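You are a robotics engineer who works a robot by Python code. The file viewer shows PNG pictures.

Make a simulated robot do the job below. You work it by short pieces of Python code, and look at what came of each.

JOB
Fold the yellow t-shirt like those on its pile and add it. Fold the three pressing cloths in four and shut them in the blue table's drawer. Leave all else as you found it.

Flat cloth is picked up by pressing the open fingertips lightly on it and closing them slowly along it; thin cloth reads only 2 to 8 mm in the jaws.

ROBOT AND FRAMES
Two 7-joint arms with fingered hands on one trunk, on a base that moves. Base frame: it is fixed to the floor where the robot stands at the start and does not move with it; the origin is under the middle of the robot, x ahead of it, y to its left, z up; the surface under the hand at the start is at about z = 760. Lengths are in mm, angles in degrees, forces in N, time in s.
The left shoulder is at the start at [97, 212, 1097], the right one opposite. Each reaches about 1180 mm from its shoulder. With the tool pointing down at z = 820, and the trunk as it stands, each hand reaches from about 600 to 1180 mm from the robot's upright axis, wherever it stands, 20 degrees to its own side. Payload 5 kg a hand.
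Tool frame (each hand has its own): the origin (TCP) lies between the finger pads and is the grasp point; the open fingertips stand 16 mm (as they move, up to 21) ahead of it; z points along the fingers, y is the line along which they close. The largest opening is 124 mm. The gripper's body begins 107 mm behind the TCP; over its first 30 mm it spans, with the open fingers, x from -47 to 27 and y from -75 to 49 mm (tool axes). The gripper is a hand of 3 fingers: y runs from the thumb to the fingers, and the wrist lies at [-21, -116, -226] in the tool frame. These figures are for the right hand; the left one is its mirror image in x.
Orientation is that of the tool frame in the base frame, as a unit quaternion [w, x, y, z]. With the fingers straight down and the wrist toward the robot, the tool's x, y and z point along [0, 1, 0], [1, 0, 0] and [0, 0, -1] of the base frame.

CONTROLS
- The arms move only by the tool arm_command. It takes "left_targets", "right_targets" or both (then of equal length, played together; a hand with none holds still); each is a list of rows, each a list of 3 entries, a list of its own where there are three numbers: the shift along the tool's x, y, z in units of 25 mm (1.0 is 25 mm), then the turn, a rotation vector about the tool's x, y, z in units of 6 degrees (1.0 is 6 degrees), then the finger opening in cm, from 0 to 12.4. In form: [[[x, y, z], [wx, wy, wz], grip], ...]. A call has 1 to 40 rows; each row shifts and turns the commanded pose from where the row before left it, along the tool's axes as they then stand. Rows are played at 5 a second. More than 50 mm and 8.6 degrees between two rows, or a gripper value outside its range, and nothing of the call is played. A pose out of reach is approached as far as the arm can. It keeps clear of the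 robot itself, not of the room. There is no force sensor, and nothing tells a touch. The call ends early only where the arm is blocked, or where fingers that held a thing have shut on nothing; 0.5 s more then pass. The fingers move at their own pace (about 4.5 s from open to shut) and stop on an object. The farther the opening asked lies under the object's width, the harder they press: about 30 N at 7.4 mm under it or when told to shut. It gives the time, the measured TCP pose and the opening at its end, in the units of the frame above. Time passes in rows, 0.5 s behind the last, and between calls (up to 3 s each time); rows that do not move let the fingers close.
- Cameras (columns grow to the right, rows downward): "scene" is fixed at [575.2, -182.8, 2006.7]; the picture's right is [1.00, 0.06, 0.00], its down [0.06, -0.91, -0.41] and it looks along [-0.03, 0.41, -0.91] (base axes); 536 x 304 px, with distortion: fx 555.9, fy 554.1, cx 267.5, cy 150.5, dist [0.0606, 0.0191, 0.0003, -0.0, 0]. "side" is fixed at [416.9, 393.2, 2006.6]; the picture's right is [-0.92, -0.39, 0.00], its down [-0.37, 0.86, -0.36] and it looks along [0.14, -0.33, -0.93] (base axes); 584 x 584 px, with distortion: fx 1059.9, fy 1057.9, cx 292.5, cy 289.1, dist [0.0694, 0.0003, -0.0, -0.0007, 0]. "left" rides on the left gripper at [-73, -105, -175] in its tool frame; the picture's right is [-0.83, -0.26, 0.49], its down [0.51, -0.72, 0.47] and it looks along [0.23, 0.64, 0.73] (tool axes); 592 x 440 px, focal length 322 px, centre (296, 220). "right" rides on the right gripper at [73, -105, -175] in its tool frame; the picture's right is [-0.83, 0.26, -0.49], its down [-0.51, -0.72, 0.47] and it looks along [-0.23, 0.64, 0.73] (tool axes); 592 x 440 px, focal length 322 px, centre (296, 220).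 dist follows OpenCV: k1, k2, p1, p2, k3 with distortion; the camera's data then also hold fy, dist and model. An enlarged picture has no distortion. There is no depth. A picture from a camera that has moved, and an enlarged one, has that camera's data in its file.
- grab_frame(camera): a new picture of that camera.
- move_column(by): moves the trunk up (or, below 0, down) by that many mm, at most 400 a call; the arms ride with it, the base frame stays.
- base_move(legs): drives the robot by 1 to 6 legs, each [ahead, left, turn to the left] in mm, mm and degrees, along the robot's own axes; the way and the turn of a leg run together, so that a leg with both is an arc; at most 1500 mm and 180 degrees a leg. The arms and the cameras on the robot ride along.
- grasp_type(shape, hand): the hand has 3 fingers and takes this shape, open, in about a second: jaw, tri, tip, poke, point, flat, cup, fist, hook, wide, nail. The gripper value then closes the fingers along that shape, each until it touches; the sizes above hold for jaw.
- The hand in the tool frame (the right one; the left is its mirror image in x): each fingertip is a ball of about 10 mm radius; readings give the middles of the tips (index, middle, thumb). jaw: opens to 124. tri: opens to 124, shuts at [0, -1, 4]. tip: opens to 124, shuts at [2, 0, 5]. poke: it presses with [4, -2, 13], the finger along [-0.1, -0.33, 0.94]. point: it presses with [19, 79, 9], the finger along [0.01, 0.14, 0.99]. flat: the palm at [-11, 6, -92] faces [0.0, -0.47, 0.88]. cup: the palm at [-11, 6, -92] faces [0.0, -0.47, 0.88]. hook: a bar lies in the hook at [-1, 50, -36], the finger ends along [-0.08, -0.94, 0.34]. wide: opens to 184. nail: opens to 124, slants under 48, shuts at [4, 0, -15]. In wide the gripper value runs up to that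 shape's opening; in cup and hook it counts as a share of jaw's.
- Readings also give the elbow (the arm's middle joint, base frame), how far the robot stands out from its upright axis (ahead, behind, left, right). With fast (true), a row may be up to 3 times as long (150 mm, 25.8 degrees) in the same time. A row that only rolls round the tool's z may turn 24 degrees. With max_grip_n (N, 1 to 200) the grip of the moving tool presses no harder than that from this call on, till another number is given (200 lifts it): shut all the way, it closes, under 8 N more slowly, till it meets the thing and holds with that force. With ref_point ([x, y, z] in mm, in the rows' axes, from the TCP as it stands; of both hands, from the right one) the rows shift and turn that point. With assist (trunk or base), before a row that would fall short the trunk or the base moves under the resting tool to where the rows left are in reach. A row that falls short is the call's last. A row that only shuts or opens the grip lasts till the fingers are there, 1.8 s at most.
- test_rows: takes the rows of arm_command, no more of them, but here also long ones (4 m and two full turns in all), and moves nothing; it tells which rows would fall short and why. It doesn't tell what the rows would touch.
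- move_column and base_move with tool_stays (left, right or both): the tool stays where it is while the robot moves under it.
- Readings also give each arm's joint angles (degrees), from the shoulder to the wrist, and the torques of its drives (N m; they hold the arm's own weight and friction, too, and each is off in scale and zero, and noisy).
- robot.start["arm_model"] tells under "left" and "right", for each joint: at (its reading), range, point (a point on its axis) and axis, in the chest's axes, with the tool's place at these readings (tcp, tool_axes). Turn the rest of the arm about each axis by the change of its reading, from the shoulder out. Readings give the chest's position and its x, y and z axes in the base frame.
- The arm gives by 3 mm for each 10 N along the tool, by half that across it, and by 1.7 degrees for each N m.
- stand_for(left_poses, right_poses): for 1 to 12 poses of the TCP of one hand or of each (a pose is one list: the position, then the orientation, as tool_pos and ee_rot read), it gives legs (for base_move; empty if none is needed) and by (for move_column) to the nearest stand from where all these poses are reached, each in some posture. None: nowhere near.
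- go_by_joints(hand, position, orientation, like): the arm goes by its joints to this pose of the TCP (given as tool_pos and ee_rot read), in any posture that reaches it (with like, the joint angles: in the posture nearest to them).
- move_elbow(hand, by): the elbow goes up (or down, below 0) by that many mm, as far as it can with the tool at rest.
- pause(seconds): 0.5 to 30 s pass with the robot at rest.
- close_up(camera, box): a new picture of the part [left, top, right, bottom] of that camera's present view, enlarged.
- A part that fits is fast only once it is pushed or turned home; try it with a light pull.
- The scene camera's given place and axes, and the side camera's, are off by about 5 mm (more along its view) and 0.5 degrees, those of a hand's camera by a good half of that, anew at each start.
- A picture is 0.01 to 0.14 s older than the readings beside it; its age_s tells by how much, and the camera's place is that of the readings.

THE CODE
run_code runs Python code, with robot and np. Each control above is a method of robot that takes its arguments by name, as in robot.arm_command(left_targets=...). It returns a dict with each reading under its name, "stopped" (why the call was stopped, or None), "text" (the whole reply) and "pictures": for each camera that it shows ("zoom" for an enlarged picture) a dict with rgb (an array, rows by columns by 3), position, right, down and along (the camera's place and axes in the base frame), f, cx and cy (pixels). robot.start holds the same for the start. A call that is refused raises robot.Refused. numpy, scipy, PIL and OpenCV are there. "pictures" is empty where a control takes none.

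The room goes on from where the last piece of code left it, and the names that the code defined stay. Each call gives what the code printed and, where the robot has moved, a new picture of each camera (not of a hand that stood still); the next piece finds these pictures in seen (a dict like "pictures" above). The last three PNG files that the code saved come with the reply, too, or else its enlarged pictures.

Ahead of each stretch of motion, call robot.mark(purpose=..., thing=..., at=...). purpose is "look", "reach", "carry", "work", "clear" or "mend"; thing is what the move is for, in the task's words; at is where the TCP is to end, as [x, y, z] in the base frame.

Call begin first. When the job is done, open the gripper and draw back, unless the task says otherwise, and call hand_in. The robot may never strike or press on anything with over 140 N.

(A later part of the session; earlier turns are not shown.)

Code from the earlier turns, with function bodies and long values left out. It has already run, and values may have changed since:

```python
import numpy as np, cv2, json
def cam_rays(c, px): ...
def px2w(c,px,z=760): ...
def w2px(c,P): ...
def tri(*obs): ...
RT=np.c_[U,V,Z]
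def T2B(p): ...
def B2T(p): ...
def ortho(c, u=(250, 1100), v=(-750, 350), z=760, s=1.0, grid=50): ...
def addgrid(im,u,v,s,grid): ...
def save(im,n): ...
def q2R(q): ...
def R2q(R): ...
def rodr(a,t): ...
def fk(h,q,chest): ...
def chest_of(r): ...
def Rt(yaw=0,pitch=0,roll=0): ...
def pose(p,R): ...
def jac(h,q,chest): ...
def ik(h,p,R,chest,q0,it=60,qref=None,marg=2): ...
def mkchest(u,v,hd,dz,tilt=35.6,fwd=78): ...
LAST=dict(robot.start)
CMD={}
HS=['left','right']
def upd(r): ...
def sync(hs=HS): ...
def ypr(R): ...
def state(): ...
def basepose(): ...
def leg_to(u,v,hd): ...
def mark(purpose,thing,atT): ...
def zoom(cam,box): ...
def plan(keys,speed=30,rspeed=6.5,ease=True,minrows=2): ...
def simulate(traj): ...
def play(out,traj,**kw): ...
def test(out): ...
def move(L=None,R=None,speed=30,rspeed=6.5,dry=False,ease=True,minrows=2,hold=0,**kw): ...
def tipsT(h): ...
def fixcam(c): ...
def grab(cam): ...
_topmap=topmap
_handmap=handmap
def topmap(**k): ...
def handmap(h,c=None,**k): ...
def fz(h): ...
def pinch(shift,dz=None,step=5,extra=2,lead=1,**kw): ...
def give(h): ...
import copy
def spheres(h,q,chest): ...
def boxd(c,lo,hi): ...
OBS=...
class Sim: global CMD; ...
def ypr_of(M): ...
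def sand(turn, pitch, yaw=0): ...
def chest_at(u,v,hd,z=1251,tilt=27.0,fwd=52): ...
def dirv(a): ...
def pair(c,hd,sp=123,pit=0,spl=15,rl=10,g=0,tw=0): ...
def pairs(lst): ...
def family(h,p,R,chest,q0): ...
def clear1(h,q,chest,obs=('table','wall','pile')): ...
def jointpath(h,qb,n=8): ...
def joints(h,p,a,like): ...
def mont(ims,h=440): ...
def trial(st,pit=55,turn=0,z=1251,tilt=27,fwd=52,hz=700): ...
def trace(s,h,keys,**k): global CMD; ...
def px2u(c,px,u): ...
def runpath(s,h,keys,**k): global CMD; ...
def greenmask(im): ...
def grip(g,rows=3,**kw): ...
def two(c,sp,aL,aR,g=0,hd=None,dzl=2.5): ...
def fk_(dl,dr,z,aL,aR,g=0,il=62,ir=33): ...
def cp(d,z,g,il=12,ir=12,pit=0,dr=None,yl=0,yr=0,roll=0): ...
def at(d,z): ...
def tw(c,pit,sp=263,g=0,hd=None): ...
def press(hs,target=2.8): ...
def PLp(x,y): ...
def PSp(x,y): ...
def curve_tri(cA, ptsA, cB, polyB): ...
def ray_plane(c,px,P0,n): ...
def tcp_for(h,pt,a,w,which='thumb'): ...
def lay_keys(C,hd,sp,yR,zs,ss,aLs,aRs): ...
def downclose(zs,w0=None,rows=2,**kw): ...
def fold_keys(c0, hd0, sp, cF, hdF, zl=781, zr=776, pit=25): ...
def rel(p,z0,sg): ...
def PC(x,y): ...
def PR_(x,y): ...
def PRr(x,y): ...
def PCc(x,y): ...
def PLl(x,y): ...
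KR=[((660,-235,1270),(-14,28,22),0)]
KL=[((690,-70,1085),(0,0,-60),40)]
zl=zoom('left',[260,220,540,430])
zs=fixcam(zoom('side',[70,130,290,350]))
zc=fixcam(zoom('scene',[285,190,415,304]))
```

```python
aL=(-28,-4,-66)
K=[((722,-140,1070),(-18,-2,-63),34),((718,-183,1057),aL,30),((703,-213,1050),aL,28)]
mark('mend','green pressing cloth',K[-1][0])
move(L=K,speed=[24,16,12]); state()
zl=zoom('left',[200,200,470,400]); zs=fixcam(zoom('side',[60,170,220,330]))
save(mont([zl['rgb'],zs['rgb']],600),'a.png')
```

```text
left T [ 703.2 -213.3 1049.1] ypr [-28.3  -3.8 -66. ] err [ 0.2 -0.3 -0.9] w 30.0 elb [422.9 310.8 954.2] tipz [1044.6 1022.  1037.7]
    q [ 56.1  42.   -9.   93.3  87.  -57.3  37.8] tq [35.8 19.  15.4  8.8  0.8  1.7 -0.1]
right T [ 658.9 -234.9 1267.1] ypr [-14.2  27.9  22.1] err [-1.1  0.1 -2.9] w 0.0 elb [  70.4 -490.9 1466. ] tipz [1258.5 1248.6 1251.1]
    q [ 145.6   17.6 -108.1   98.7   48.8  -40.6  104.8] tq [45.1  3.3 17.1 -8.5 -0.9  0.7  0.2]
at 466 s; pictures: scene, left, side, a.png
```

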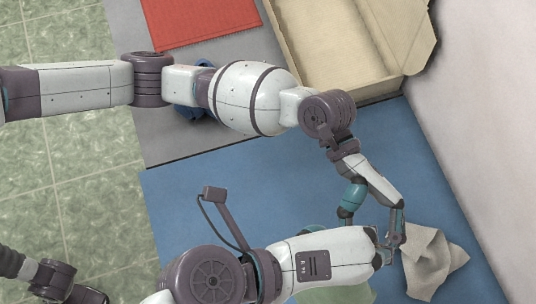

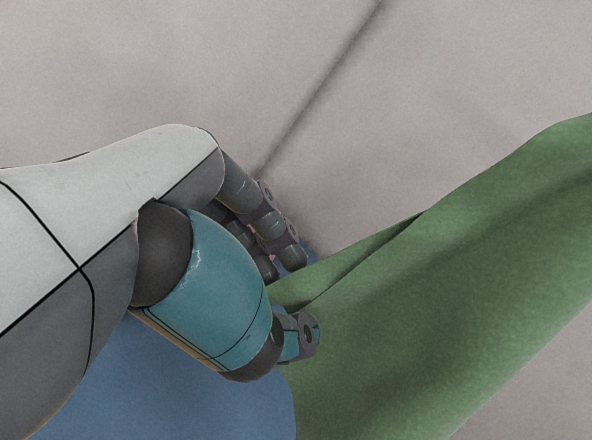

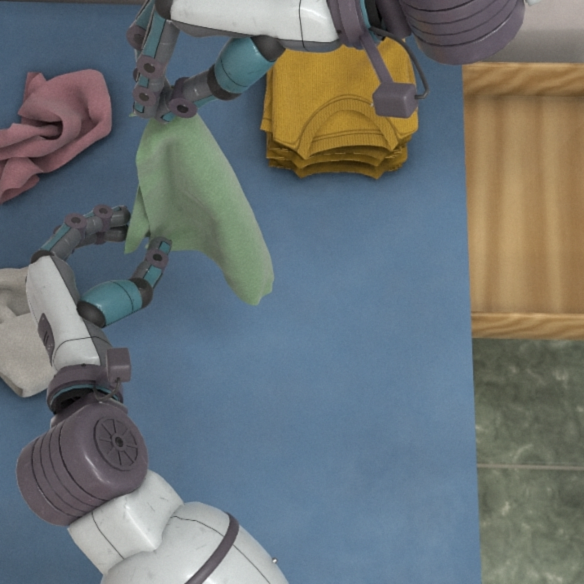

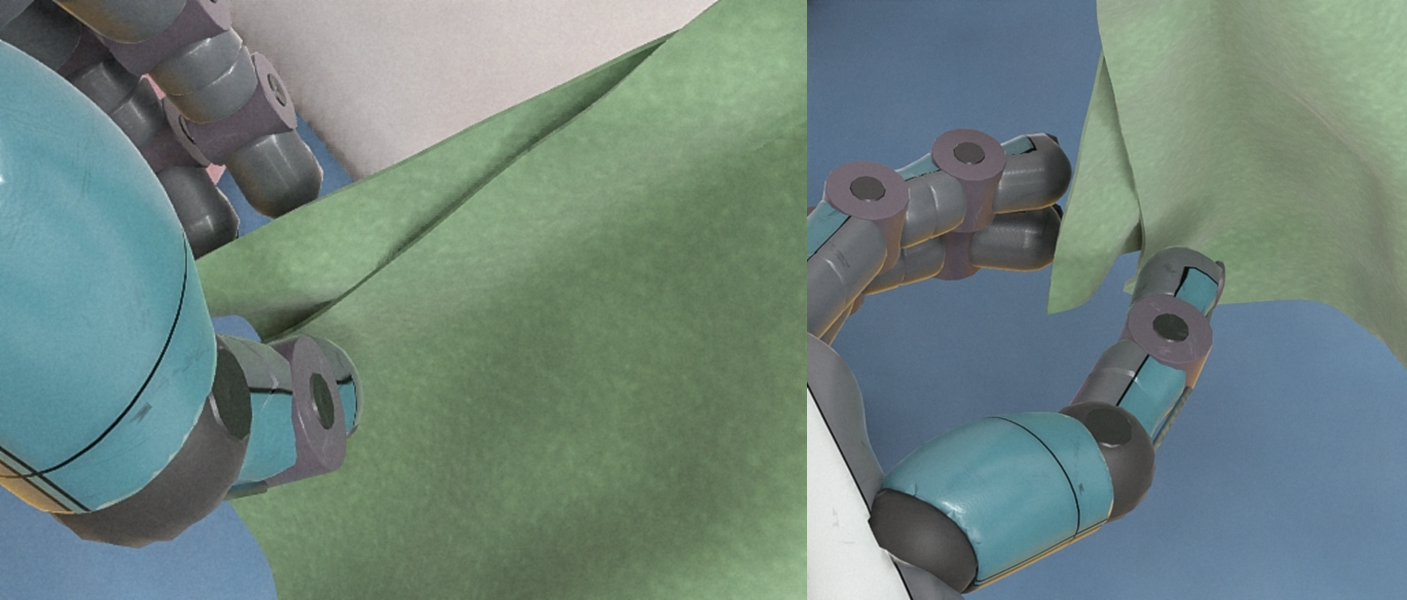

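```python
p=B2T(CMD['left'][0]); Rm=RT.T@Rt(*aL)
move(L=[(list(p+Rm@[0,7,-8]),aL,18)],hold=1,speed=8)
move(L=[(list(p+Rm@[3,10,5]),aL,13)],hold=1,speed=8)
zs=fixcam(zoom('side',[60,170,220,330])); a_=zs['rgb']; b_=zoom('left',[200,200,470,400])['rgb']
save(mont([b_,a_],600),'a.png'); state()
```

```text
left T [ 709.6 -220.8 1044.5] ypr [-28.4  -3.7 -65.9] err [ 0.   0.2 -0.4] w 13.8 elb [424.4 301.2 954.1] tipz [1041.1 1017.7 1033.3]
    q [ 57.1  41.2  -9.7  91.7  86.8 -57.3  36.8] tq [36.1 19.8 15.5  9.   0.8  1.7  0.2]
right T [ 658.9 -234.9 1267.1] ypr [-14.2  27.9  22.1] err [-1.1  0.1 -2.9] w 0.0 elb [  70.4 -490.9 1466. ] tipz [1258.5 1248.6 1251.1]
    q [ 145.6   17.6 -108.1   98.7   48.8  -40.6  104.8] tq [44.9  3.  17.1 -8.8 -0.9  0.6  0.1]
at 470 s; pictures: scene, left, side, a.png
```

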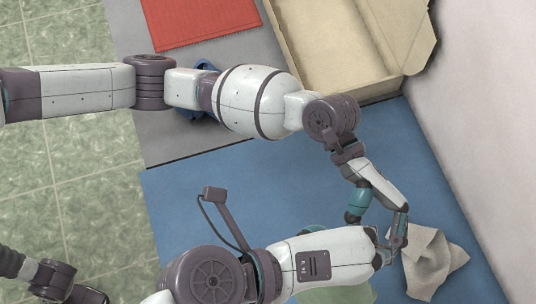

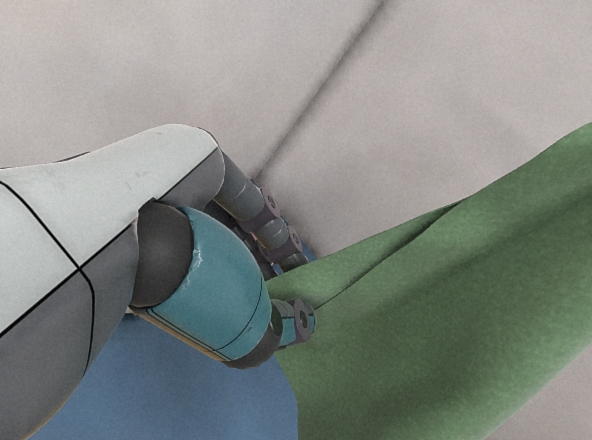

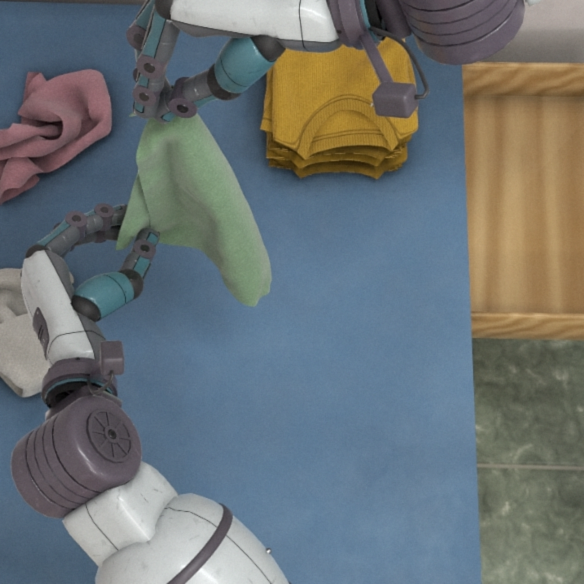

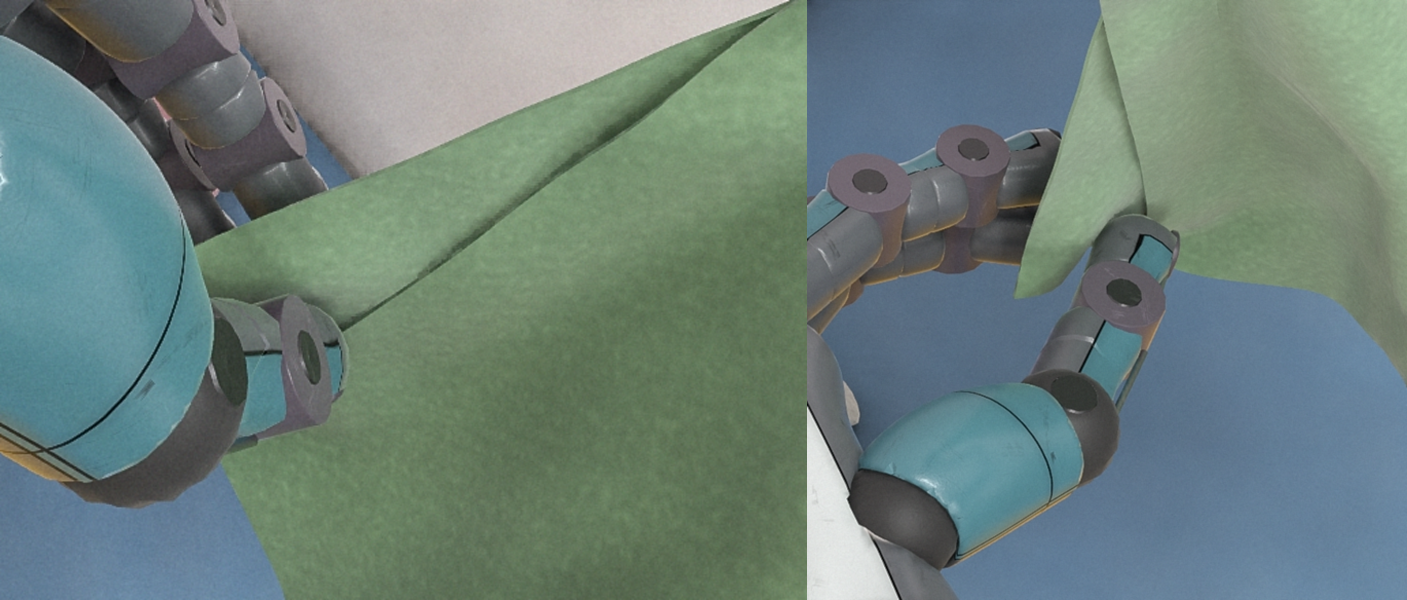

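```python
p=B2T(CMD['left'][0])
move(L=[(list(p+Rm@[0,3,0]),aL,0)],hold=3,max_grip_n=20); state(); print(LAST['left_fingertips'])
save(mont([zoom('left',[200,200,470,400])['rgb'],zoom('side',[60,170,220,330])['rgb']],600),'a.png')
```

```text
left T [ 712.8 -222.9 1044.2] ypr [-28.4  -3.7 -65.9] err [ 0.6 -0.3 -0.7] w 0.0 elb [426.6 298.4 954.1] tipz [1040.1 1018.2 1032.4]
    q [ 57.6  40.9  -9.9  91.1  86.7 -57.4  36.6] tq [36.8 18.8 15.7  9.3  0.8  1.7  0. ]
right T [ 658.9 -235.  1267. ] ypr [-14.2  27.9  22.1] err [-1.1  0.  -3. ] w 0.0 elb [  70.4 -490.9 1466. ] tipz [1258.4 1248.5 1251. ]
    q [ 145.6   17.6 -108.1   98.7   48.8  -40.6  104.8] tq [44.4  2.7 16.7 -9.1 -0.9  0.6  0.2]
[[-9.0, 7.3, 5.1], [15.7, 2.1, 3.9], [0.3, -10.8, 4.4]]
at 473 s; pictures: scene, left, side, a.png
```

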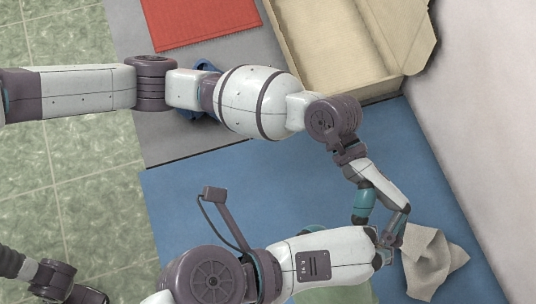

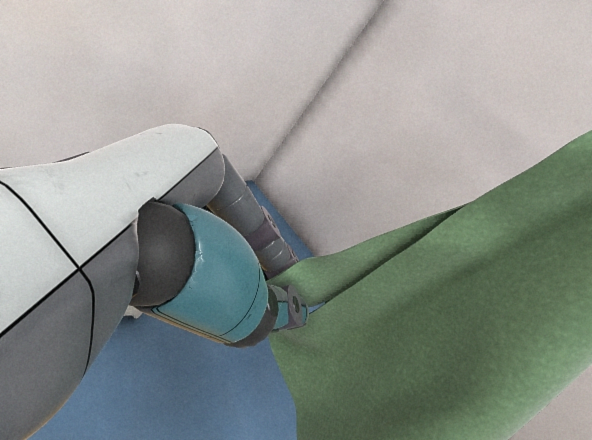

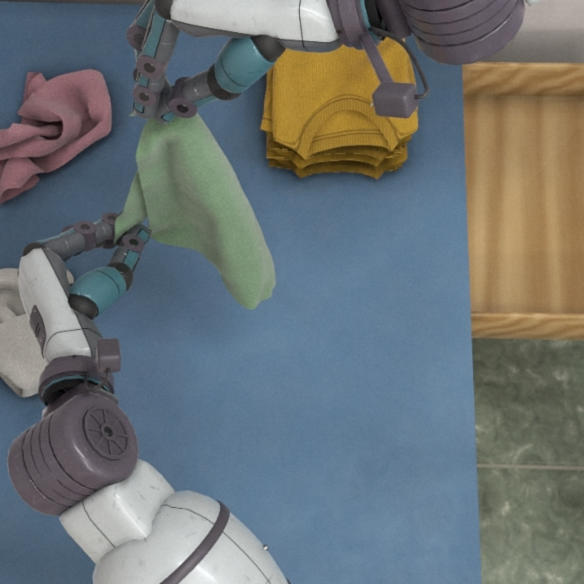

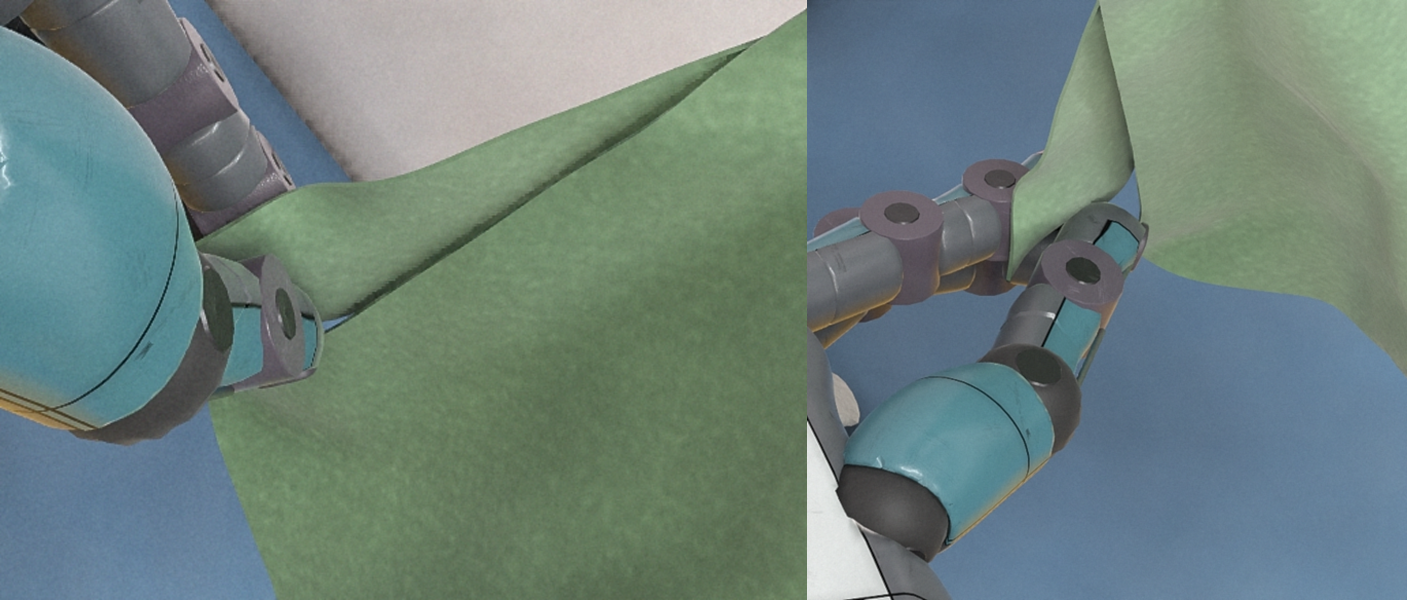

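```python
def opp(v,z,p,uL=553,uR=318,rl=10,dz=0,dv=0):
    return ([uL,v+dv,z+dz],(-90,p,-rl),0),([uR,v-dv,z-dz],(90,-p,-rl),0)
K0L=[((665,-140,1075),(-58,0,-42),0)]; K0R=[((510,-195,1185),(38,12,5),0)]
l,r=opp(-60,1105,0,550,324); K0L.append(l); K0R.append(r)
KL,KR=pairs([opp(v,z,p) for v,z,p in [(-72,1055,0),(-108,1022,0),(-172,985,-3),(-238,950,-3),(-290,920,-3),(-326,898,0)]])
K2L,K2R=pairs([opp(v,z,p,dz=2) for v,z,p in [(-312,886,0),(-276,878,3),(-236,862,8),(-198,832,15),(-172,803,22),(-152,785,25)]])
s=Sim(); s.move(L=K0L,R=K0R,name='spread',rspeed=7); s.move(L=KL,R=KR,name='drag'); s.move(L=K2L,R=K2R,name='over')
s.move(L=[([553,-110,788],(-90,12,-8),22),([540,-90,850],(-70,12,-8),30)],R=[([318,-110,782],(90,-12,-8),22),([300,-110,850],(70,0,-5),30)],name='release')
for vv in (-215,):
  for tn,pt in [(20,45),(25,40)]:
    s2=copy.deepcopy(s)
    s2.move(L=[([400,-130,880],sand(12,20,-30),30),([262,vv+50,770],sand(tn,pt),36),([300,vv+50,752],sand(tn,pt),36)],R=[([270,-220,860],sand(-12,20,30),30),([262,vv-50,770],sand(-tn,pt),36),([300,vv-50,752],sand(-tn,pt),36)],name='edge')
    s2.move(L=[([340,vv+50,860],sand(tn,25),0),([440,vv+50,890],sand(tn,0),0),([560,vv+50,790],sand(tn,-25),0)],R=[([340,vv-50,860],sand(-tn,25),0),([440,vv-50,890],sand(-tn,0),0),([560,vv-50,790],sand(-tn,-25),0)],name='fold2')
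```

```text
spread 18 rows | 
     left err 0.1 lim (np.float64(23.0), 6) q [ 66.  58. -14. 114.  96. -92.  -9.] elb [ 462.  390. 1073.]
     right err 0.3 lim (np.float64(16.0), 1) q [132.  24. -94. 123. 116. -48. -38.] elb [  61. -544. 1366.]
drag 14 rows | r-wall:-2(elbow,13)
     left err 0.2 lim (np.float64(24.0), 6) q [ 71.  31. -36.  93.  69. -79. -13.] elb [455. 177. 970.]
     right err 0.1 lim (np.float64(19.0), 4) q [ 113.   45. -101.  111.  117.  -55.  -78.] elb [ -93. -622. 1221.]
over 9 rows | l-bluecloth:28(fore,8), r-wall:-0(elbow,0)
     left err 0.3 lim (np.float64(36.0), 6) q [ 34.  44. -13. 102.  92. -52. -43.] elb [329. 397. 908.]
     right err 0.3 lim (np.float64(24.0), 4) q [ 115.   17. -118.  119.   69.  -51.  -19.] elb [ 116. -521. 1224.]
release 8 rows | l-bluecloth:40(fore,0), r-wall:44(elbow,7)
     left err 0.3 lim (np.float64(24.0), 4) q [ 28.  56. -10. 120.  66. -52.  -1.] elb [339. 471. 978.]
     right err 0.0 lim (np.float64(19.0), 4) q [ 112.   29. -110.  125.   76.  -37.  -11.] elb [  31. -576. 1203.]
edge 16 rows | r-wall:-4(elbow,5), r-drawer:27(thumb,15), L-R:42(cam/cam,15)
     left err 53.9 lim (np.float64(2.0), 4) q [ -5.   5. -31. 123. -92. -51.  95.] elb [-101.  339.  826.]
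     right err 0.3 lim (np.float64(14.0), 4) q [ 32.  48. -49. 116.  15.   3.  33.] elb [-349. -455.  911.]
fold2 15 rows | r-wall:56(elbow,6), r-drawer:49(thumb,0), L-R:34(cam/cam,5)
     left err 18.6 lim (np.float64(2.0), 4) q [  44.   -7.   17.  111.   -2. -107.   31.] elb [172.  39. 804.]
     right err 0.0 lim (np.float64(16.0), 4) q [ 89.  12. -73.  70.  73. -73.  26.] elb [ 110. -462. 1039.]
edge 16 rows | r-wall:-4(elbow,5), r-drawer:33(thumb,15)
     left err 55.4 lim (np.float64(2.0), 4) q [ -8.   4. -27. 126. -84. -43.  93.] elb [-120.  342.  835.]
     right err 0.3 lim (np.float64(14.0), 4) q [ 42.  52. -59. 116.  28.   2.  31.] elb [-323. -501.  946.]
fold2 16 rows | l-table:56(fore,15), r-table:60(hand,15), r-wall:47(elbow,7), r-drawer:52(thumb,0)
     left err 25.7 lim (np.float64(2.0), 4) q [  41.   -2.   14.  112.    7. -104.   39.] elb [179.  86. 793.]
     right err 0.0 lim (np.float64(19.0), 4) q [ 90.  13. -75.  69.  79. -69.  26.] elb [ 105. -471. 1045.]
at 473 s; pictures: none, as the robot has not moved
```

```python
print(basepose(), B2T(chest_of(LAST)[0]), B2T(chest_at(*basepose())[0]))
print({k:LAST[k] for k in LAST if 'out' in k or 'stand' in k or 'base' in k})
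def pipeline(b,v0=-100):
    s=Sim(); s.rebase(chest_at(*b))
    for h in HS: print(h,B2T(s.cmd[h][0]),ypr(s.cmd[h][1]))
    K0L=[((640,90,1075),(-48,0,-42),0)]; K0R=[((480,60,1185),(50,12,5),0)]
    l,r=opp(v0+85,1105,0,550,324); K0L.append(l); K0R.append(r)
    KL,KR=pairs([opp(v0+v,z,p) for v,z,p in [(70,1055,0),(34,1022,2),(-30,985,4),(-96,950,6),(-148,920,8),(-186,898,8)]])
    K2L,K2R=pairs([opp(v0+v,z,p,dz=2) for v,z,p in [(-174,886,8),(-138,878,9),(-98,862,12),(-58,832,17),(-32,803,22),(-14,785,25)]])
    s.move(L=K0L,R=K0R,name='spread',rspeed=7); s.move(L=KL,R=KR,name='drag'); s.move(L=K2L,R=K2R,name='over')
    s.move(L=[([553,v0+35,788],(-90,12,-8),22),([540,v0+45,850],(-70,12,-8),30)],R=[([318,v0+35,782],(90,-12,-8),22),([300,v0+20,850],(70,0,-5),30)],name='release')
    vv=v0-72; tn,pt=22,42
    s.move(L=[([400,vv+70,850],sand(12,25,-30),30),([262,vv+50,775],sand(tn,pt),36),([300,vv+50,752],sand(tn,pt),36)],R=[([280,vv-30,850],sand(-12,20,30),30),([262,vv-50,775],sand(-tn,pt),36),([300,vv-50,752],sand(-tn,pt),36)],name='edge')
    s.move(L=[([340,vv+50,860],sand(tn,25),0),([440,vv+50,890],sand(tn,0),0),([560,vv+50,790],sand(tn,-25),0)],R=[([340,vv-50,860],sand(-tn,25),0),([440,vv-50,890],sand(-tn,0),0),([560,vv-50,790],sand(-tn,-25),0)],name='fold2')
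    return s
for b in [(-215,60,-15),(-260,90,-15)]:
    print('=====',b); s=pipeline(b)
```

```text
[-119.5   58.2  -37.3] [ -77.1   26.8 1257.4] [ -78.2   26.7 1251. ]
{'stands out': [880.0, 260.0, 620.0, 400.0], "left joints allow a turn about the tool's z of": [120.0, -160.0], "right joints allow a turn about the tool's z of": [150.0, -360.0]}
===== (-215, 60, -15)
left [ 658.3  113.4 1029.7] [ -4.9  -5.2 -65.9]
right [ 615.7   81.4 1253.5] [ 7.7 27.4 22.4]
spread 17 rows | 
     left err 0.3 lim (np.float64(15.0), 6) q [ 91.  30. -35.  86.  89. -99. -25.] elb [ 345.  359. 1081.]
     right err 0.2 lim (np.float64(16.0), 1) q [ 137.   38. -101.  121.  114.  -46.  -32.] elb [  93. -517. 1375.]
drag 14 rows | r-wall:4(elbow,13)
     left err 0.2 lim (np.float64(16.0), 6) q [ 84.   8. -43.  65.  75. -75. -35.] elb [ 317.  179. 1003.]
     right err 0.1 lim (np.float64(21.0), 4) q [ 125.   60. -114.  116.  108.  -49.  -63.] elb [ -47. -616. 1267.]
over 9 rows | l-bluecloth:32(fore,8), r-wall:7(elbow,0)
     left err 0.2 lim (np.float64(32.0), 2) q [ 63.  22. -30.  75.  90. -68. -55.] elb [231. 328. 898.]
     right err 0.3 lim (np.float64(24.0), 4) q [ 121.   31. -122.  118.   70.  -48.  -13.] elb [ 153. -485. 1250.]
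release 8 rows | l-bluecloth:39(fore,0)
     left err 0.3 lim (np.float64(42.0), 6) q [ 62.  32. -33.  96.  70. -65. -20.] elb [225. 409. 922.]
     right err 0.3 lim (np.float64(20.0), 4) q [ 118.   44. -114.  124.   72.  -33.   -2.] elb [  70. -557. 1232.]
edge 16 rows | r-wall:-13(elbow,7), r-drawer:31(thumb,15), L-R:56(cam/cam,15)
     left err 0.2 lim (np.float64(12.0), 4) q [ -1.  -9. -23. 120. -58. -19.  57.] elb [-298.  213.  810.]
     right err 0.2 lim (np.float64(14.0), 4) q [ 15.  47. -26. 119. -35.  -6.  86.] elb [-329. -478.  904.]
fold2 15 rows | r-wall:10(elbow,5), r-drawer:52(thumb,0), L-R:55(cam/cam,6)
     left err 0.1 lim (np.float64(11.0), 2) q [ 57. -11.   2.  86.   2. -98.  30.] elb [143.  88. 855.]
     right err 0.2 lim (np.float64(15.0), 4) q [ 94.  31. -78.  71.  83. -64.  32.] elb [ 127. -473. 1083.]
===== (-260, 90, -15)
left [ 613.3  143.4 1029.7] [ -4.9  -5.2 -65.9]
right [ 570.7  111.4 1253.5] [ 7.7 27.4 22.4]
spread 17 rows | 
     left err 0.1 lim (np.float64(16.0), 6) q [ 95.  26. -37.  75.  87. -99. -30.] elb [ 316.  348. 1103.]
     right err 0.3 lim (np.float64(17.0), 1) q [133.  39. -98. 114. 116. -51. -39.] elb [  51. -493. 1349.]
drag 14 rows | r-wall:40(elbow,13)
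     left err 0.2 lim (np.float64(17.0), 6) q [ 90.   2. -43.  49.  77. -74. -43.] elb [ 283.  155. 1047.]
     right err 0.3 lim (np.float64(28.0), 4) q [ 121.   58. -108.  107.  111.  -53.  -69.] elb [ -76. -580. 1250.]
over 9 rows | l-bluecloth:49(fore,8), r-wall:42(elbow,0)
     left err 0.2 lim (np.float64(26.0), 2) q [ 70.  17. -31.  63.  90. -69. -60.] elb [218. 310. 922.]
     right err 0.3 lim (np.float64(28.0), 3) q [ 119.   33. -119.  111.   76.  -48.  -23.] elb [  99. -465. 1239.]
release 8 rows | l-bluecloth:55(fore,0)
     left err 0.3 lim (np.float64(42.0), 2) q [ 68.  28. -35.  87.  71. -65. -23.] elb [210. 398. 935.]
     right err 0.0 lim (np.float64(26.0), 4) q [ 117.   45. -112.  118.   84.  -34.  -15.] elb [  22. -529. 1228.]
edge 16 rows | r-wall:18(elbow,7), r-drawer:31(thumb,15), L-R:56(cam/cam,13)
     left err 0.3 lim (np.float64(16.0), 2) q [  8.  -7. -25. 115. -58. -25.  60.] elb [-279.  239.  785.]
     right err 0.2 lim (np.float64(20.0), 4) q [ 21.  46. -27. 114.  -8.  -3.  62.] elb [-338. -456.  899.]
fold2 15 rows | r-wall:50(elbow,5), r-drawer:52(thumb,0), L-R:55(cam/cam,6)
     left err 0.3 lim (np.float64(11.0), 2) q [ 64. -11.   1.  76.   3. -94.  32.] elb [139. 112. 886.]
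     right err 0.1 lim (np.float64(21.0), 4) q [ 93.  25. -71.  58.  82. -68.  23.] elb [ 108. -407. 1073.]
at 473 s; pictures: none, as the robot has not moved
```

```python
import inspect
state()
```

```text
left T [ 712.8 -222.9 1044.2] ypr [-28.4  -3.7 -65.9] err [ 0.6 -0.3 -0.7] w 0.0 elb [426.6 298.4 954.1] tipz [1040.1 1018.2 1032.4]
    q [ 57.6  40.9  -9.9  91.1  86.7 -57.4  36.6] tq [36.8 18.8 15.7  9.3  0.8  1.7  0. ]
right T [ 658.9 -235.  1267. ] ypr [-14.2  27.9  22.1] err [-1.1  0.  -3. ] w 0.0 elb [  70.4 -490.9 1466. ] tipz [1258.4 1248.5 1251. ]
    q [ 145.6   17.6 -108.1   98.7   48.8  -40.6  104.8] tq [44.4  2.7 16.7 -9.1 -0.9  0.6  0.2]
at 473 s; pictures: none, as the robot has not moved
```

```python
cs=grab('scene'); cd=grab('side'); cl=grab('left'); cr=grab('right')
save(mont([cs['rgb'],cd['rgb']],584),'a.png'); save(mont([cl['rgb'],cr['rgb']],440),'b.png')
save(topmap(),'c.png')
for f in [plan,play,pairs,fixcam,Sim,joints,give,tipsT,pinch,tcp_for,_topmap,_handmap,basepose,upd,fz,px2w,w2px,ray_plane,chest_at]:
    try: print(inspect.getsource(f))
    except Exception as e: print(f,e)
print(basepose())
```

```text
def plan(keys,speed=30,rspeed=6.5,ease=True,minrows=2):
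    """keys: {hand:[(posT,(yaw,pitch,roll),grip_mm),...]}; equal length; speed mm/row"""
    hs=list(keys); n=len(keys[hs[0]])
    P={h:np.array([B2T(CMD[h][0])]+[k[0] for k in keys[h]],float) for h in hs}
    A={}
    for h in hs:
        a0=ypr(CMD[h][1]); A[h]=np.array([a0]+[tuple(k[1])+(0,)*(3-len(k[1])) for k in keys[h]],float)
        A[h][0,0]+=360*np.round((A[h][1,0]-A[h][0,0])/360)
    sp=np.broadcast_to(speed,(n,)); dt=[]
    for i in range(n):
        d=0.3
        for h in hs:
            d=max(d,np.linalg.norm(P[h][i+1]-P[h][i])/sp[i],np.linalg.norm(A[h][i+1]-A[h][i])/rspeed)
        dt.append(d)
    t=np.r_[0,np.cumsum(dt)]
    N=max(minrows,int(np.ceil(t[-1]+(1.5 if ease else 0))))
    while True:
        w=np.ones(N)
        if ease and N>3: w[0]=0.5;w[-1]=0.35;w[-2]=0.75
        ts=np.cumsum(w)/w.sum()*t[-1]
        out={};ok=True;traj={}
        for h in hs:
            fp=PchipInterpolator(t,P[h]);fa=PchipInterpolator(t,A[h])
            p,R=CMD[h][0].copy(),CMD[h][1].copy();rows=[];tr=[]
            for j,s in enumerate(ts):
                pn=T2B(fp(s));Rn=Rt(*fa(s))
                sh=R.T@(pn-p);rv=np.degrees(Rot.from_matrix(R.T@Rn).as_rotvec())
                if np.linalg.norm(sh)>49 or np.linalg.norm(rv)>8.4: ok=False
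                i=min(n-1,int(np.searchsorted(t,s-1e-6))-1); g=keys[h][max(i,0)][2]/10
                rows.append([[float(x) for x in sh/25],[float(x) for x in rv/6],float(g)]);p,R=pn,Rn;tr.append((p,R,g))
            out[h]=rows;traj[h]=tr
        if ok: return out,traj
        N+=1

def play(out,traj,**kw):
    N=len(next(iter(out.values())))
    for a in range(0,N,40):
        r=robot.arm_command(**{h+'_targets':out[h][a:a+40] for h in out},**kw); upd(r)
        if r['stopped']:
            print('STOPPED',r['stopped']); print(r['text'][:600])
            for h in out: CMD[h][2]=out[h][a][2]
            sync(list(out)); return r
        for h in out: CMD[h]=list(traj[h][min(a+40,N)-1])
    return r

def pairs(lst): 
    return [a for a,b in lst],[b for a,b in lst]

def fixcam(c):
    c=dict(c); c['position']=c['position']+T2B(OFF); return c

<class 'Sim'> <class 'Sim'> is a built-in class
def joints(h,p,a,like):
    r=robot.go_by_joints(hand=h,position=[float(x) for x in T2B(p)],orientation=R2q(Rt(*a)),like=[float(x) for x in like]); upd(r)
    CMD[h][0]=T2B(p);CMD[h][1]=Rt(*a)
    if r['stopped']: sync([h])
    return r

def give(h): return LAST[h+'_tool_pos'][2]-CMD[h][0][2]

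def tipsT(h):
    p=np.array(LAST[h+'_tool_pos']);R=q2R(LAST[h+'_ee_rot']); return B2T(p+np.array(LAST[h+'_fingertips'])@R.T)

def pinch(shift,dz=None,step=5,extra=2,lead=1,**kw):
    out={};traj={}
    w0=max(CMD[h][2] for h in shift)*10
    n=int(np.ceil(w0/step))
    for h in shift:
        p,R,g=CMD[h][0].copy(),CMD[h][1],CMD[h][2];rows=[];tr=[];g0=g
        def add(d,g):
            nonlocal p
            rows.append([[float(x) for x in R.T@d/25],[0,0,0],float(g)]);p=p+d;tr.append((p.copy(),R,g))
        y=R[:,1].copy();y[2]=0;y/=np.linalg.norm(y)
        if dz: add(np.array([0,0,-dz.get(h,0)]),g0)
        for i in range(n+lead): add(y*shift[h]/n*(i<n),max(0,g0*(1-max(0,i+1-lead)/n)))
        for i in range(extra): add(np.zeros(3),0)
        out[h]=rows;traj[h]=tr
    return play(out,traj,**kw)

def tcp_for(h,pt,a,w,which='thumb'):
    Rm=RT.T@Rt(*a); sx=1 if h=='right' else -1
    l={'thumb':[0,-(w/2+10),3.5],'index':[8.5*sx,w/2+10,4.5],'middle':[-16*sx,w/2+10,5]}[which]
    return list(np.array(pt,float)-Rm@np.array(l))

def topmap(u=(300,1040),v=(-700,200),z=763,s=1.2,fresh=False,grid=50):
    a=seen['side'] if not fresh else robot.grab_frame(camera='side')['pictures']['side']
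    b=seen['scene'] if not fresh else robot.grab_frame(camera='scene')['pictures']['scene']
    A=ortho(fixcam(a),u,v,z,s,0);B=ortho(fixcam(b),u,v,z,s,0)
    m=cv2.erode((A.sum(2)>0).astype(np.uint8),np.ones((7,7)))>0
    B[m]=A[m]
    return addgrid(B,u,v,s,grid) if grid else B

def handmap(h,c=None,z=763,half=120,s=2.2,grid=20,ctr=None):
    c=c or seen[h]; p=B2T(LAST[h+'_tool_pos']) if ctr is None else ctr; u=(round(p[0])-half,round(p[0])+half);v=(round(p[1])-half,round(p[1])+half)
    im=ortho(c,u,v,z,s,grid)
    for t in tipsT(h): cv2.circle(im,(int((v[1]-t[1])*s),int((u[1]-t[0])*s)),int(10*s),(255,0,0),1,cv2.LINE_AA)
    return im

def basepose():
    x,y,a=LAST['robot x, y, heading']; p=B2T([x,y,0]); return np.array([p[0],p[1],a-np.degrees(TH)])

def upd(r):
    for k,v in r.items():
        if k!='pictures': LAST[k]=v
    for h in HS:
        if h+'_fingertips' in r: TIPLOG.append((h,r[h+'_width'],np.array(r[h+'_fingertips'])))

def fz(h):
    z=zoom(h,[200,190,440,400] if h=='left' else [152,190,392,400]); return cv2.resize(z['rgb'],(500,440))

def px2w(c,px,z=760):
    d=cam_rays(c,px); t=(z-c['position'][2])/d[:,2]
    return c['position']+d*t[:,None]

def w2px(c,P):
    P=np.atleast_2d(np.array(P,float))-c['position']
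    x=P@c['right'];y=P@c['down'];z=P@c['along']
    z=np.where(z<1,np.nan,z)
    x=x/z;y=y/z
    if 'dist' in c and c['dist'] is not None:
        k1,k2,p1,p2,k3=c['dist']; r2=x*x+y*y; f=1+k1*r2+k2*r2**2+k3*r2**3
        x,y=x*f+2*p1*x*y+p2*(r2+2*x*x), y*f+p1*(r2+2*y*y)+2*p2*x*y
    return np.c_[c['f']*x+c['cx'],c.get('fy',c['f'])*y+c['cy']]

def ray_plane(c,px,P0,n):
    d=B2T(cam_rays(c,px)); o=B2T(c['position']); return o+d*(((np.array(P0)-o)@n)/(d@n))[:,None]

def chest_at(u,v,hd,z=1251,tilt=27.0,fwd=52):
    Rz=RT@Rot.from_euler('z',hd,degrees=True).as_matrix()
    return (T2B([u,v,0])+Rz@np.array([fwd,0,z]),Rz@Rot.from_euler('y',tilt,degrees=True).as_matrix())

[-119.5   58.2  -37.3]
at 474 s; pictures: a.png, b.png, c.png
```

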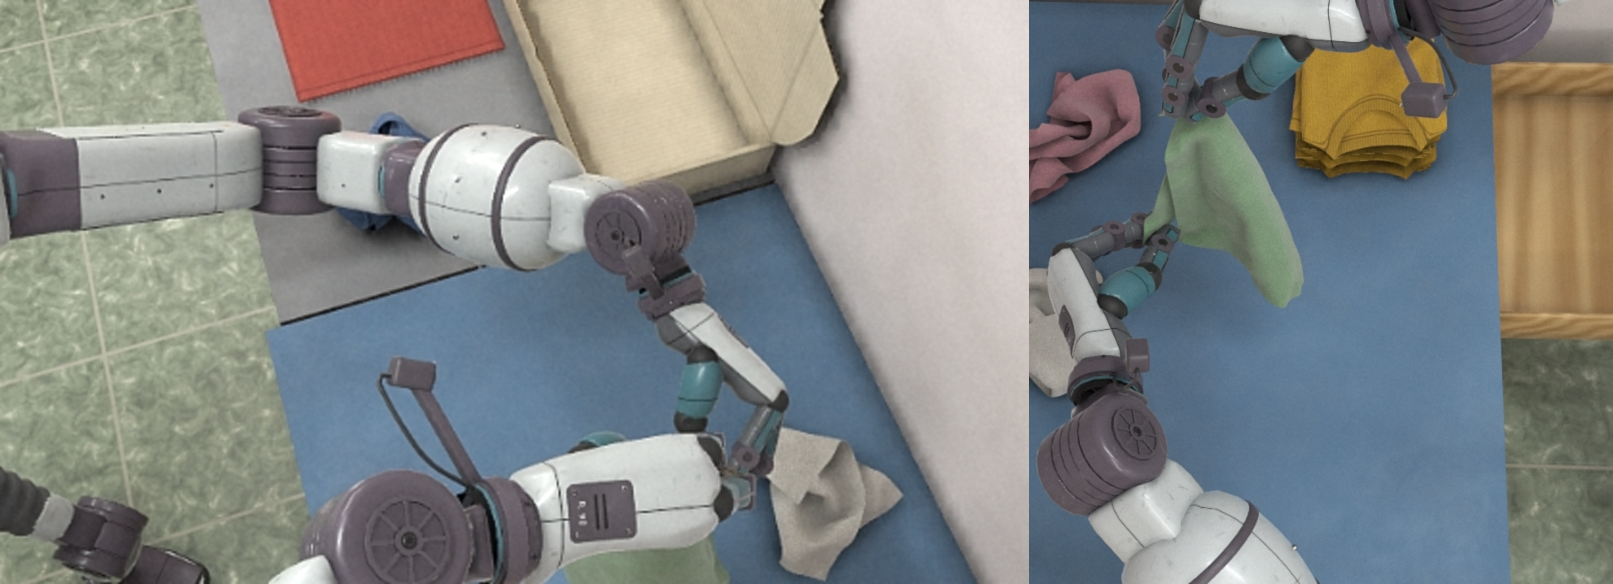

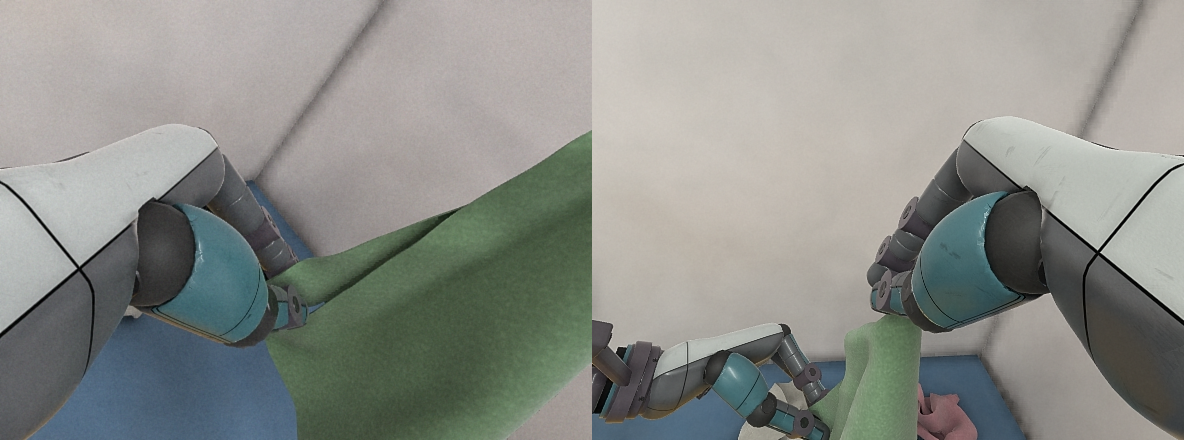

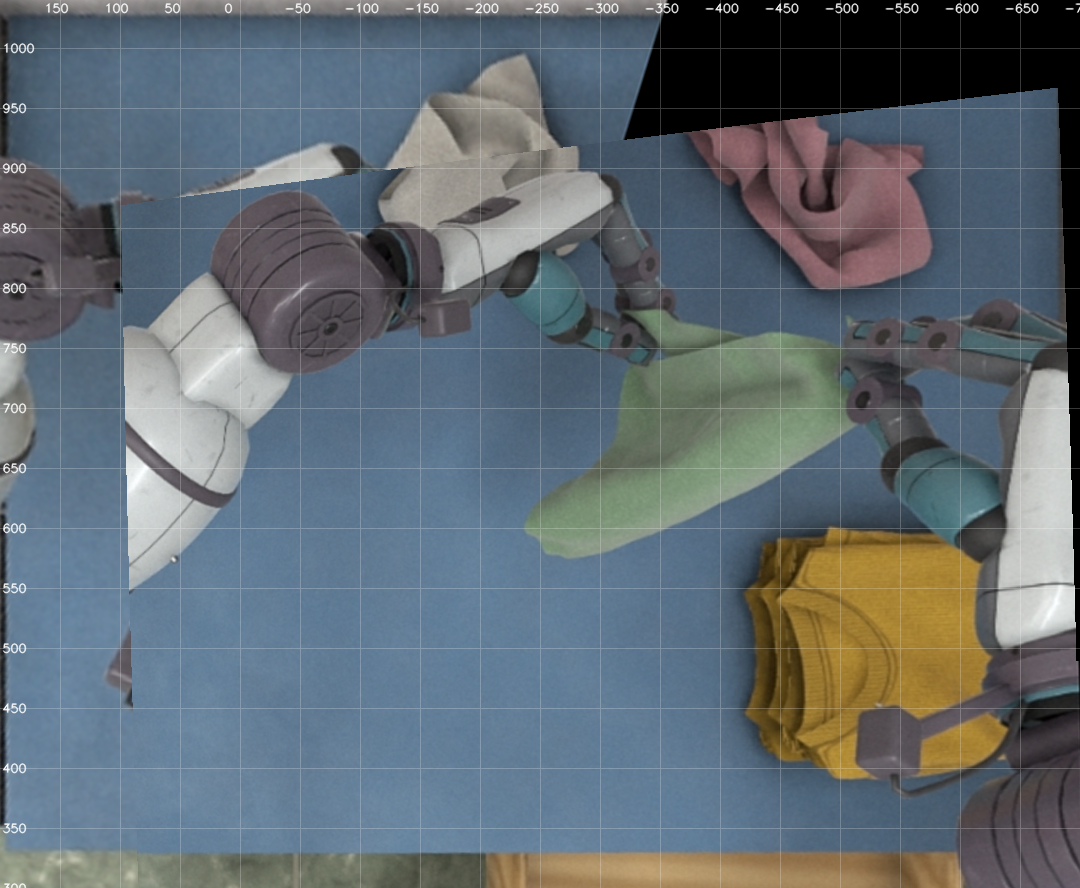

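```python
s=pipeline((-260,90,-15),-100)
print(leg_to(-260,90,-15))
print(OBS)
```

```text
left [ 613.3  143.4 1029.7] [ -4.9  -5.2 -65.9]
right [ 570.7  111.4 1253.5] [ 7.7 27.4 22.4]
spread 17 rows | 
     left err 0.1 lim (np.float64(16.0), 6) q [ 95.  26. -37.  75.  87. -99. -30.] elb [ 316.  348. 1103.]
     right err 0.3 lim (np.float64(17.0), 1) q [133.  39. -98. 114. 116. -51. -39.] elb [  51. -493. 1349.]
drag 14 rows | r-wall:40(elbow,13)
     left err 0.2 lim (np.float64(17.0), 6) q [ 90.   2. -43.  49.  77. -74. -43.] elb [ 283.  155. 1047.]
     right err 0.3 lim (np.float64(28.0), 4) q [ 121.   58. -108.  107.  111.  -53.  -69.] elb [ -76. -580. 1250.]
over 9 rows | l-bluecloth:49(fore,8), r-wall:42(elbow,0)
     left err 0.2 lim (np.float64(26.0), 2) q [ 70.  17. -31.  63.  90. -69. -60.] elb [218. 310. 922.]
     right err 0.3 lim (np.float64(28.0), 3) q [ 119.   33. -119.  111.   76.  -48.  -23.] elb [  99. -465. 1239.]
release 8 rows | l-bluecloth:55(fore,0)
     left err 0.3 lim (np.float64(42.0), 2) q [ 68.  28. -35.  87.  71. -65. -23.] elb [210. 398. 935.]
     right err 0.0 lim (np.float64(26.0), 4) q [ 117.   45. -112.  118.   84.  -34.  -15.] elb [  22. -529. 1228.]
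edge 16 rows | r-wall:18(elbow,7), r-drawer:31(thumb,15), L-R:56(cam/cam,13)
     left err 0.3 lim (np.float64(16.0), 2) q [  8.  -7. -25. 115. -58. -25.  60.] elb [-279.  239.  785.]
     right err 0.2 lim (np.float64(20.0), 4) q [ 21.  46. -27. 114.  -8.  -3.  62.] elb [-338. -456.  899.]
fold2 15 rows | r-wall:50(elbow,5), r-drawer:52(thumb,0), L-R:55(cam/cam,6)
     left err 0.3 lim (np.float64(11.0), 2) q [ 64. -11.   1.  76.   3. -94.  32.] elb [139. 112. 886.]
     right err 0.1 lim (np.float64(21.0), 4) q [ 93.  25. -71.  58.  82. -68.  23.] elb [ 108. -407. 1073.]
[-140.9720076226732, -33.59347457716346, 22.299999999999997]
{'table': ([329, -690, 600], [1030, 1200, 762]), 'wall': ([-3000, -2000, 0], [3000, -690, 3000]), 'back': ([1030, -2000, 0], [3000, 2000, 3000]), 'pile': ([400, -680, 760], [600, -412, 845]), 'box': ([770, 195, 760], [1030, 560, 850]), 'bluecloth': ([440, 250, 760], [640, 430, 820]), 'drawer': ([72, -636, 630], [329, -228, 729])}
at 474 s; pictures: none, as the robot has not moved
```

```python
mark('carry','green pressing cloth',[571,111,1253])
r=robot.base_move(legs=[leg_to(-260,90,-15)]); upd(r); sync(); print(r['stopped'], basepose()); state(); print({h:CMD[h][2] for h in HS})
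print([ (h,(np.array(LAST[h+'_fingertips']))) for h in HS])
```

```text
None [-255.4   89.4  -14.8]
left T [ 617.5  142.8 1043.9] ypr [ -6.3  -3.6 -66. ] err [0. 0. 0.] w 0.0 elb [155.4 518.3 954. ] tipz [1035.1 1019.1 1028.8]
    q [ 57.5  40.9  -9.9  91.1  86.7 -57.4  36.6] tq [37.1 17.7 14.6  9.6  0.7  1.6  0.1]
right T [ 572.4  111.5 1266.8] ypr [ 7.9 27.9 22.1] err [0. 0. 0.] w 0.0 elb [ 124.1 -347.6 1465.9] tipz [1258.2 1247.9 1250.8]
    q [ 145.6   17.6 -108.1   98.8   48.8  -40.7  104.9] tq [44.5  2.  16.7 -9.2 -0.9  0.7  0.2]
{'left': 0.0, 'right': 0.0}
[('left', array([[ -4.1,   7.3,   5.7],
       [ 14.9,  -0.5,   2.9],
       [  3.9, -10.1,   4.4]])), ('right', array([[  8.7,   6.9,   6. ],
       [-15.6,   1.6,   4.5],
       [ -0.2,  -5.5,   4.3]]))]
at 477 s; pictures: scene, right, left, side
```

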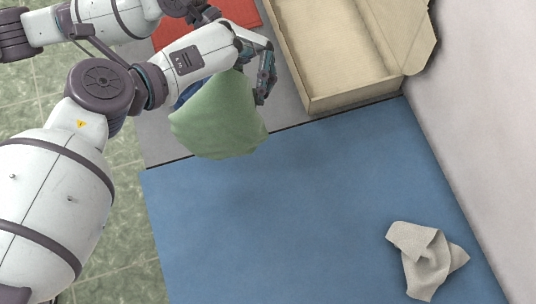

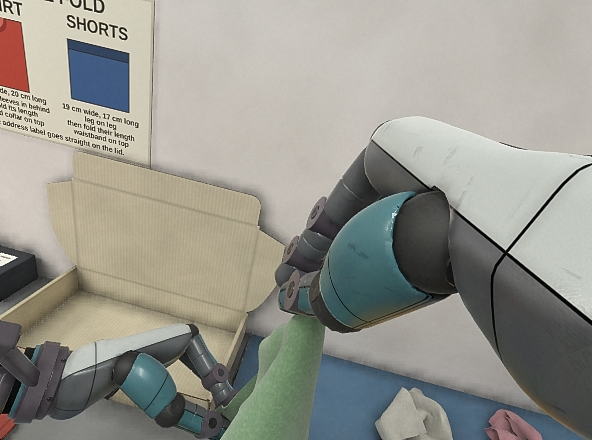

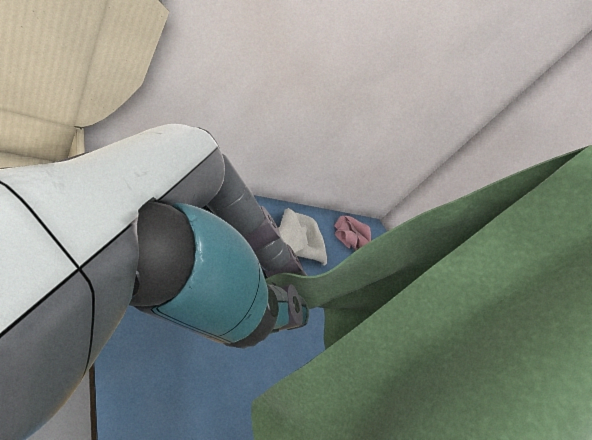

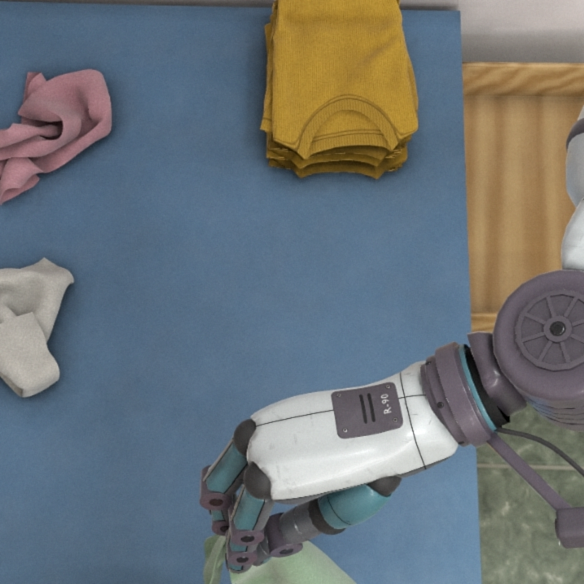

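```python
v0=-100
K0L=[((630,90,1075),(-48,0,-42),0)]; K0R=[((470,60,1190),(50,12,5),0)]
l,r=opp(v0+85,1105,0,550,324); K0L.append(l); K0R.append(r)
s=Sim(); s.move(L=K0L,R=K0R,name='spread',rspeed=7)
mark('work','green pressing cloth',l[0])
move(L=K0L,R=K0R,rspeed=7); state()
print([ (h,(np.array(LAST[h+'_fingertips']))) for h in HS])
```

```text
spread 16 rows | 
     left err 0.1 lim (np.float64(17.0), 6) q [ 94.  26. -37.  76.  87. -98. -30.] elb [ 316.  351. 1106.]
     right err 0.2 lim (np.float64(17.0), 1) q [133.  39. -99. 115. 116. -50. -39.] elb [  53. -493. 1356.]
left T [ 549.3  -15.2 1104.5] ypr [-89.8   0.1  -9.9] err [-0.7 -0.2 -0.5] w 0.0 elb [ 315.   350.4 1103.9] tipz [1089.6 1089.1 1090.7]
    q [ 93.3  25.7 -36.4  76.2  86.1 -98.4 -30.2] tq [50.5  5.5 15.6  6.7  0.9  0.9  0.2]
right T [ 323.7  -14.5 1105.4] ypr [90.1 -0.1 -9.8] err [-0.3  0.5  0.4] w 0.0 elb [  55.2 -494.4 1348.1] tipz [1088.  1092.4 1091.9]
    q [131.4  38.7 -97.5 114.7 115.1 -51.  -38.6] tq [41.1 -2.2 17.5 -4.   0.6  1.4  0.2]
[('left', array([[ -4.1,   7.3,   5.7],
       [ 14.9,  -0.5,   2.9],
       [  3.3, -10.4,   3.3]])), ('right', array([[  8.7,   6.9,   6. ],
       [-15.4,   2.7,   5.7],
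       [ -0.5,  -6.3,   3.7]]))]
at 482 s; pictures: scene, right, left, side
```

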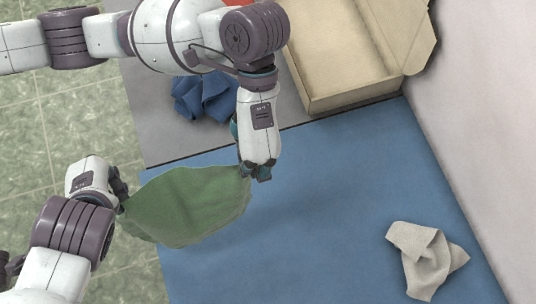

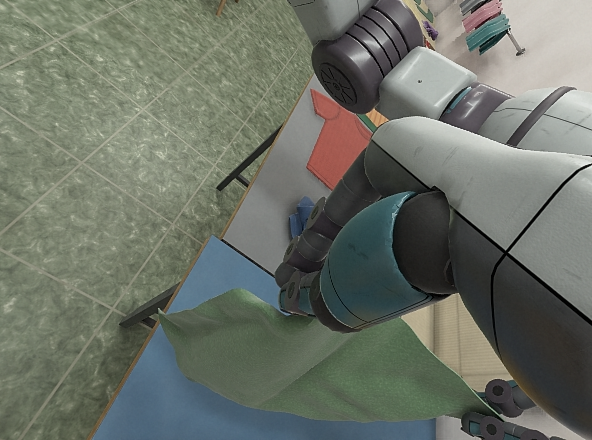

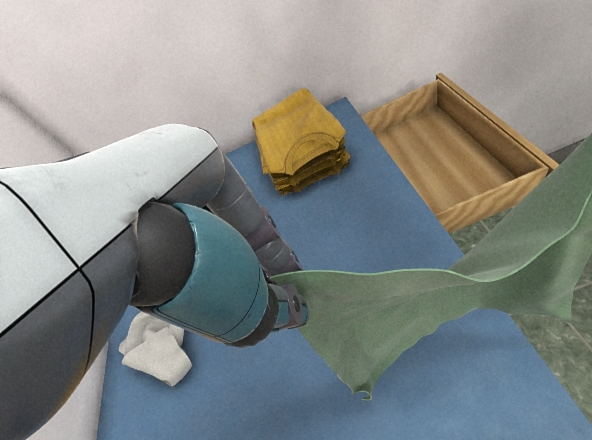

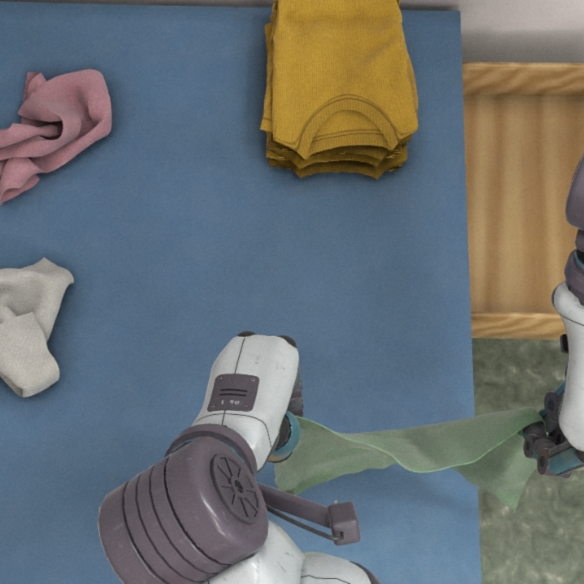

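```python
a=zoom('side',[250,360,584,560]); b=zoom('scene',[90,130,290,270])
save(mont([a['rgb'],b['rgb']],560),'a.png')
zl=zoom('left',[230,130,592,440]); zr=zoom('right',[130,230,540,440])
save(mont([zl['rgb'],zr['rgb']],520),'b.png')
```

```text
at 484 s; pictures: a.png, b.png
```

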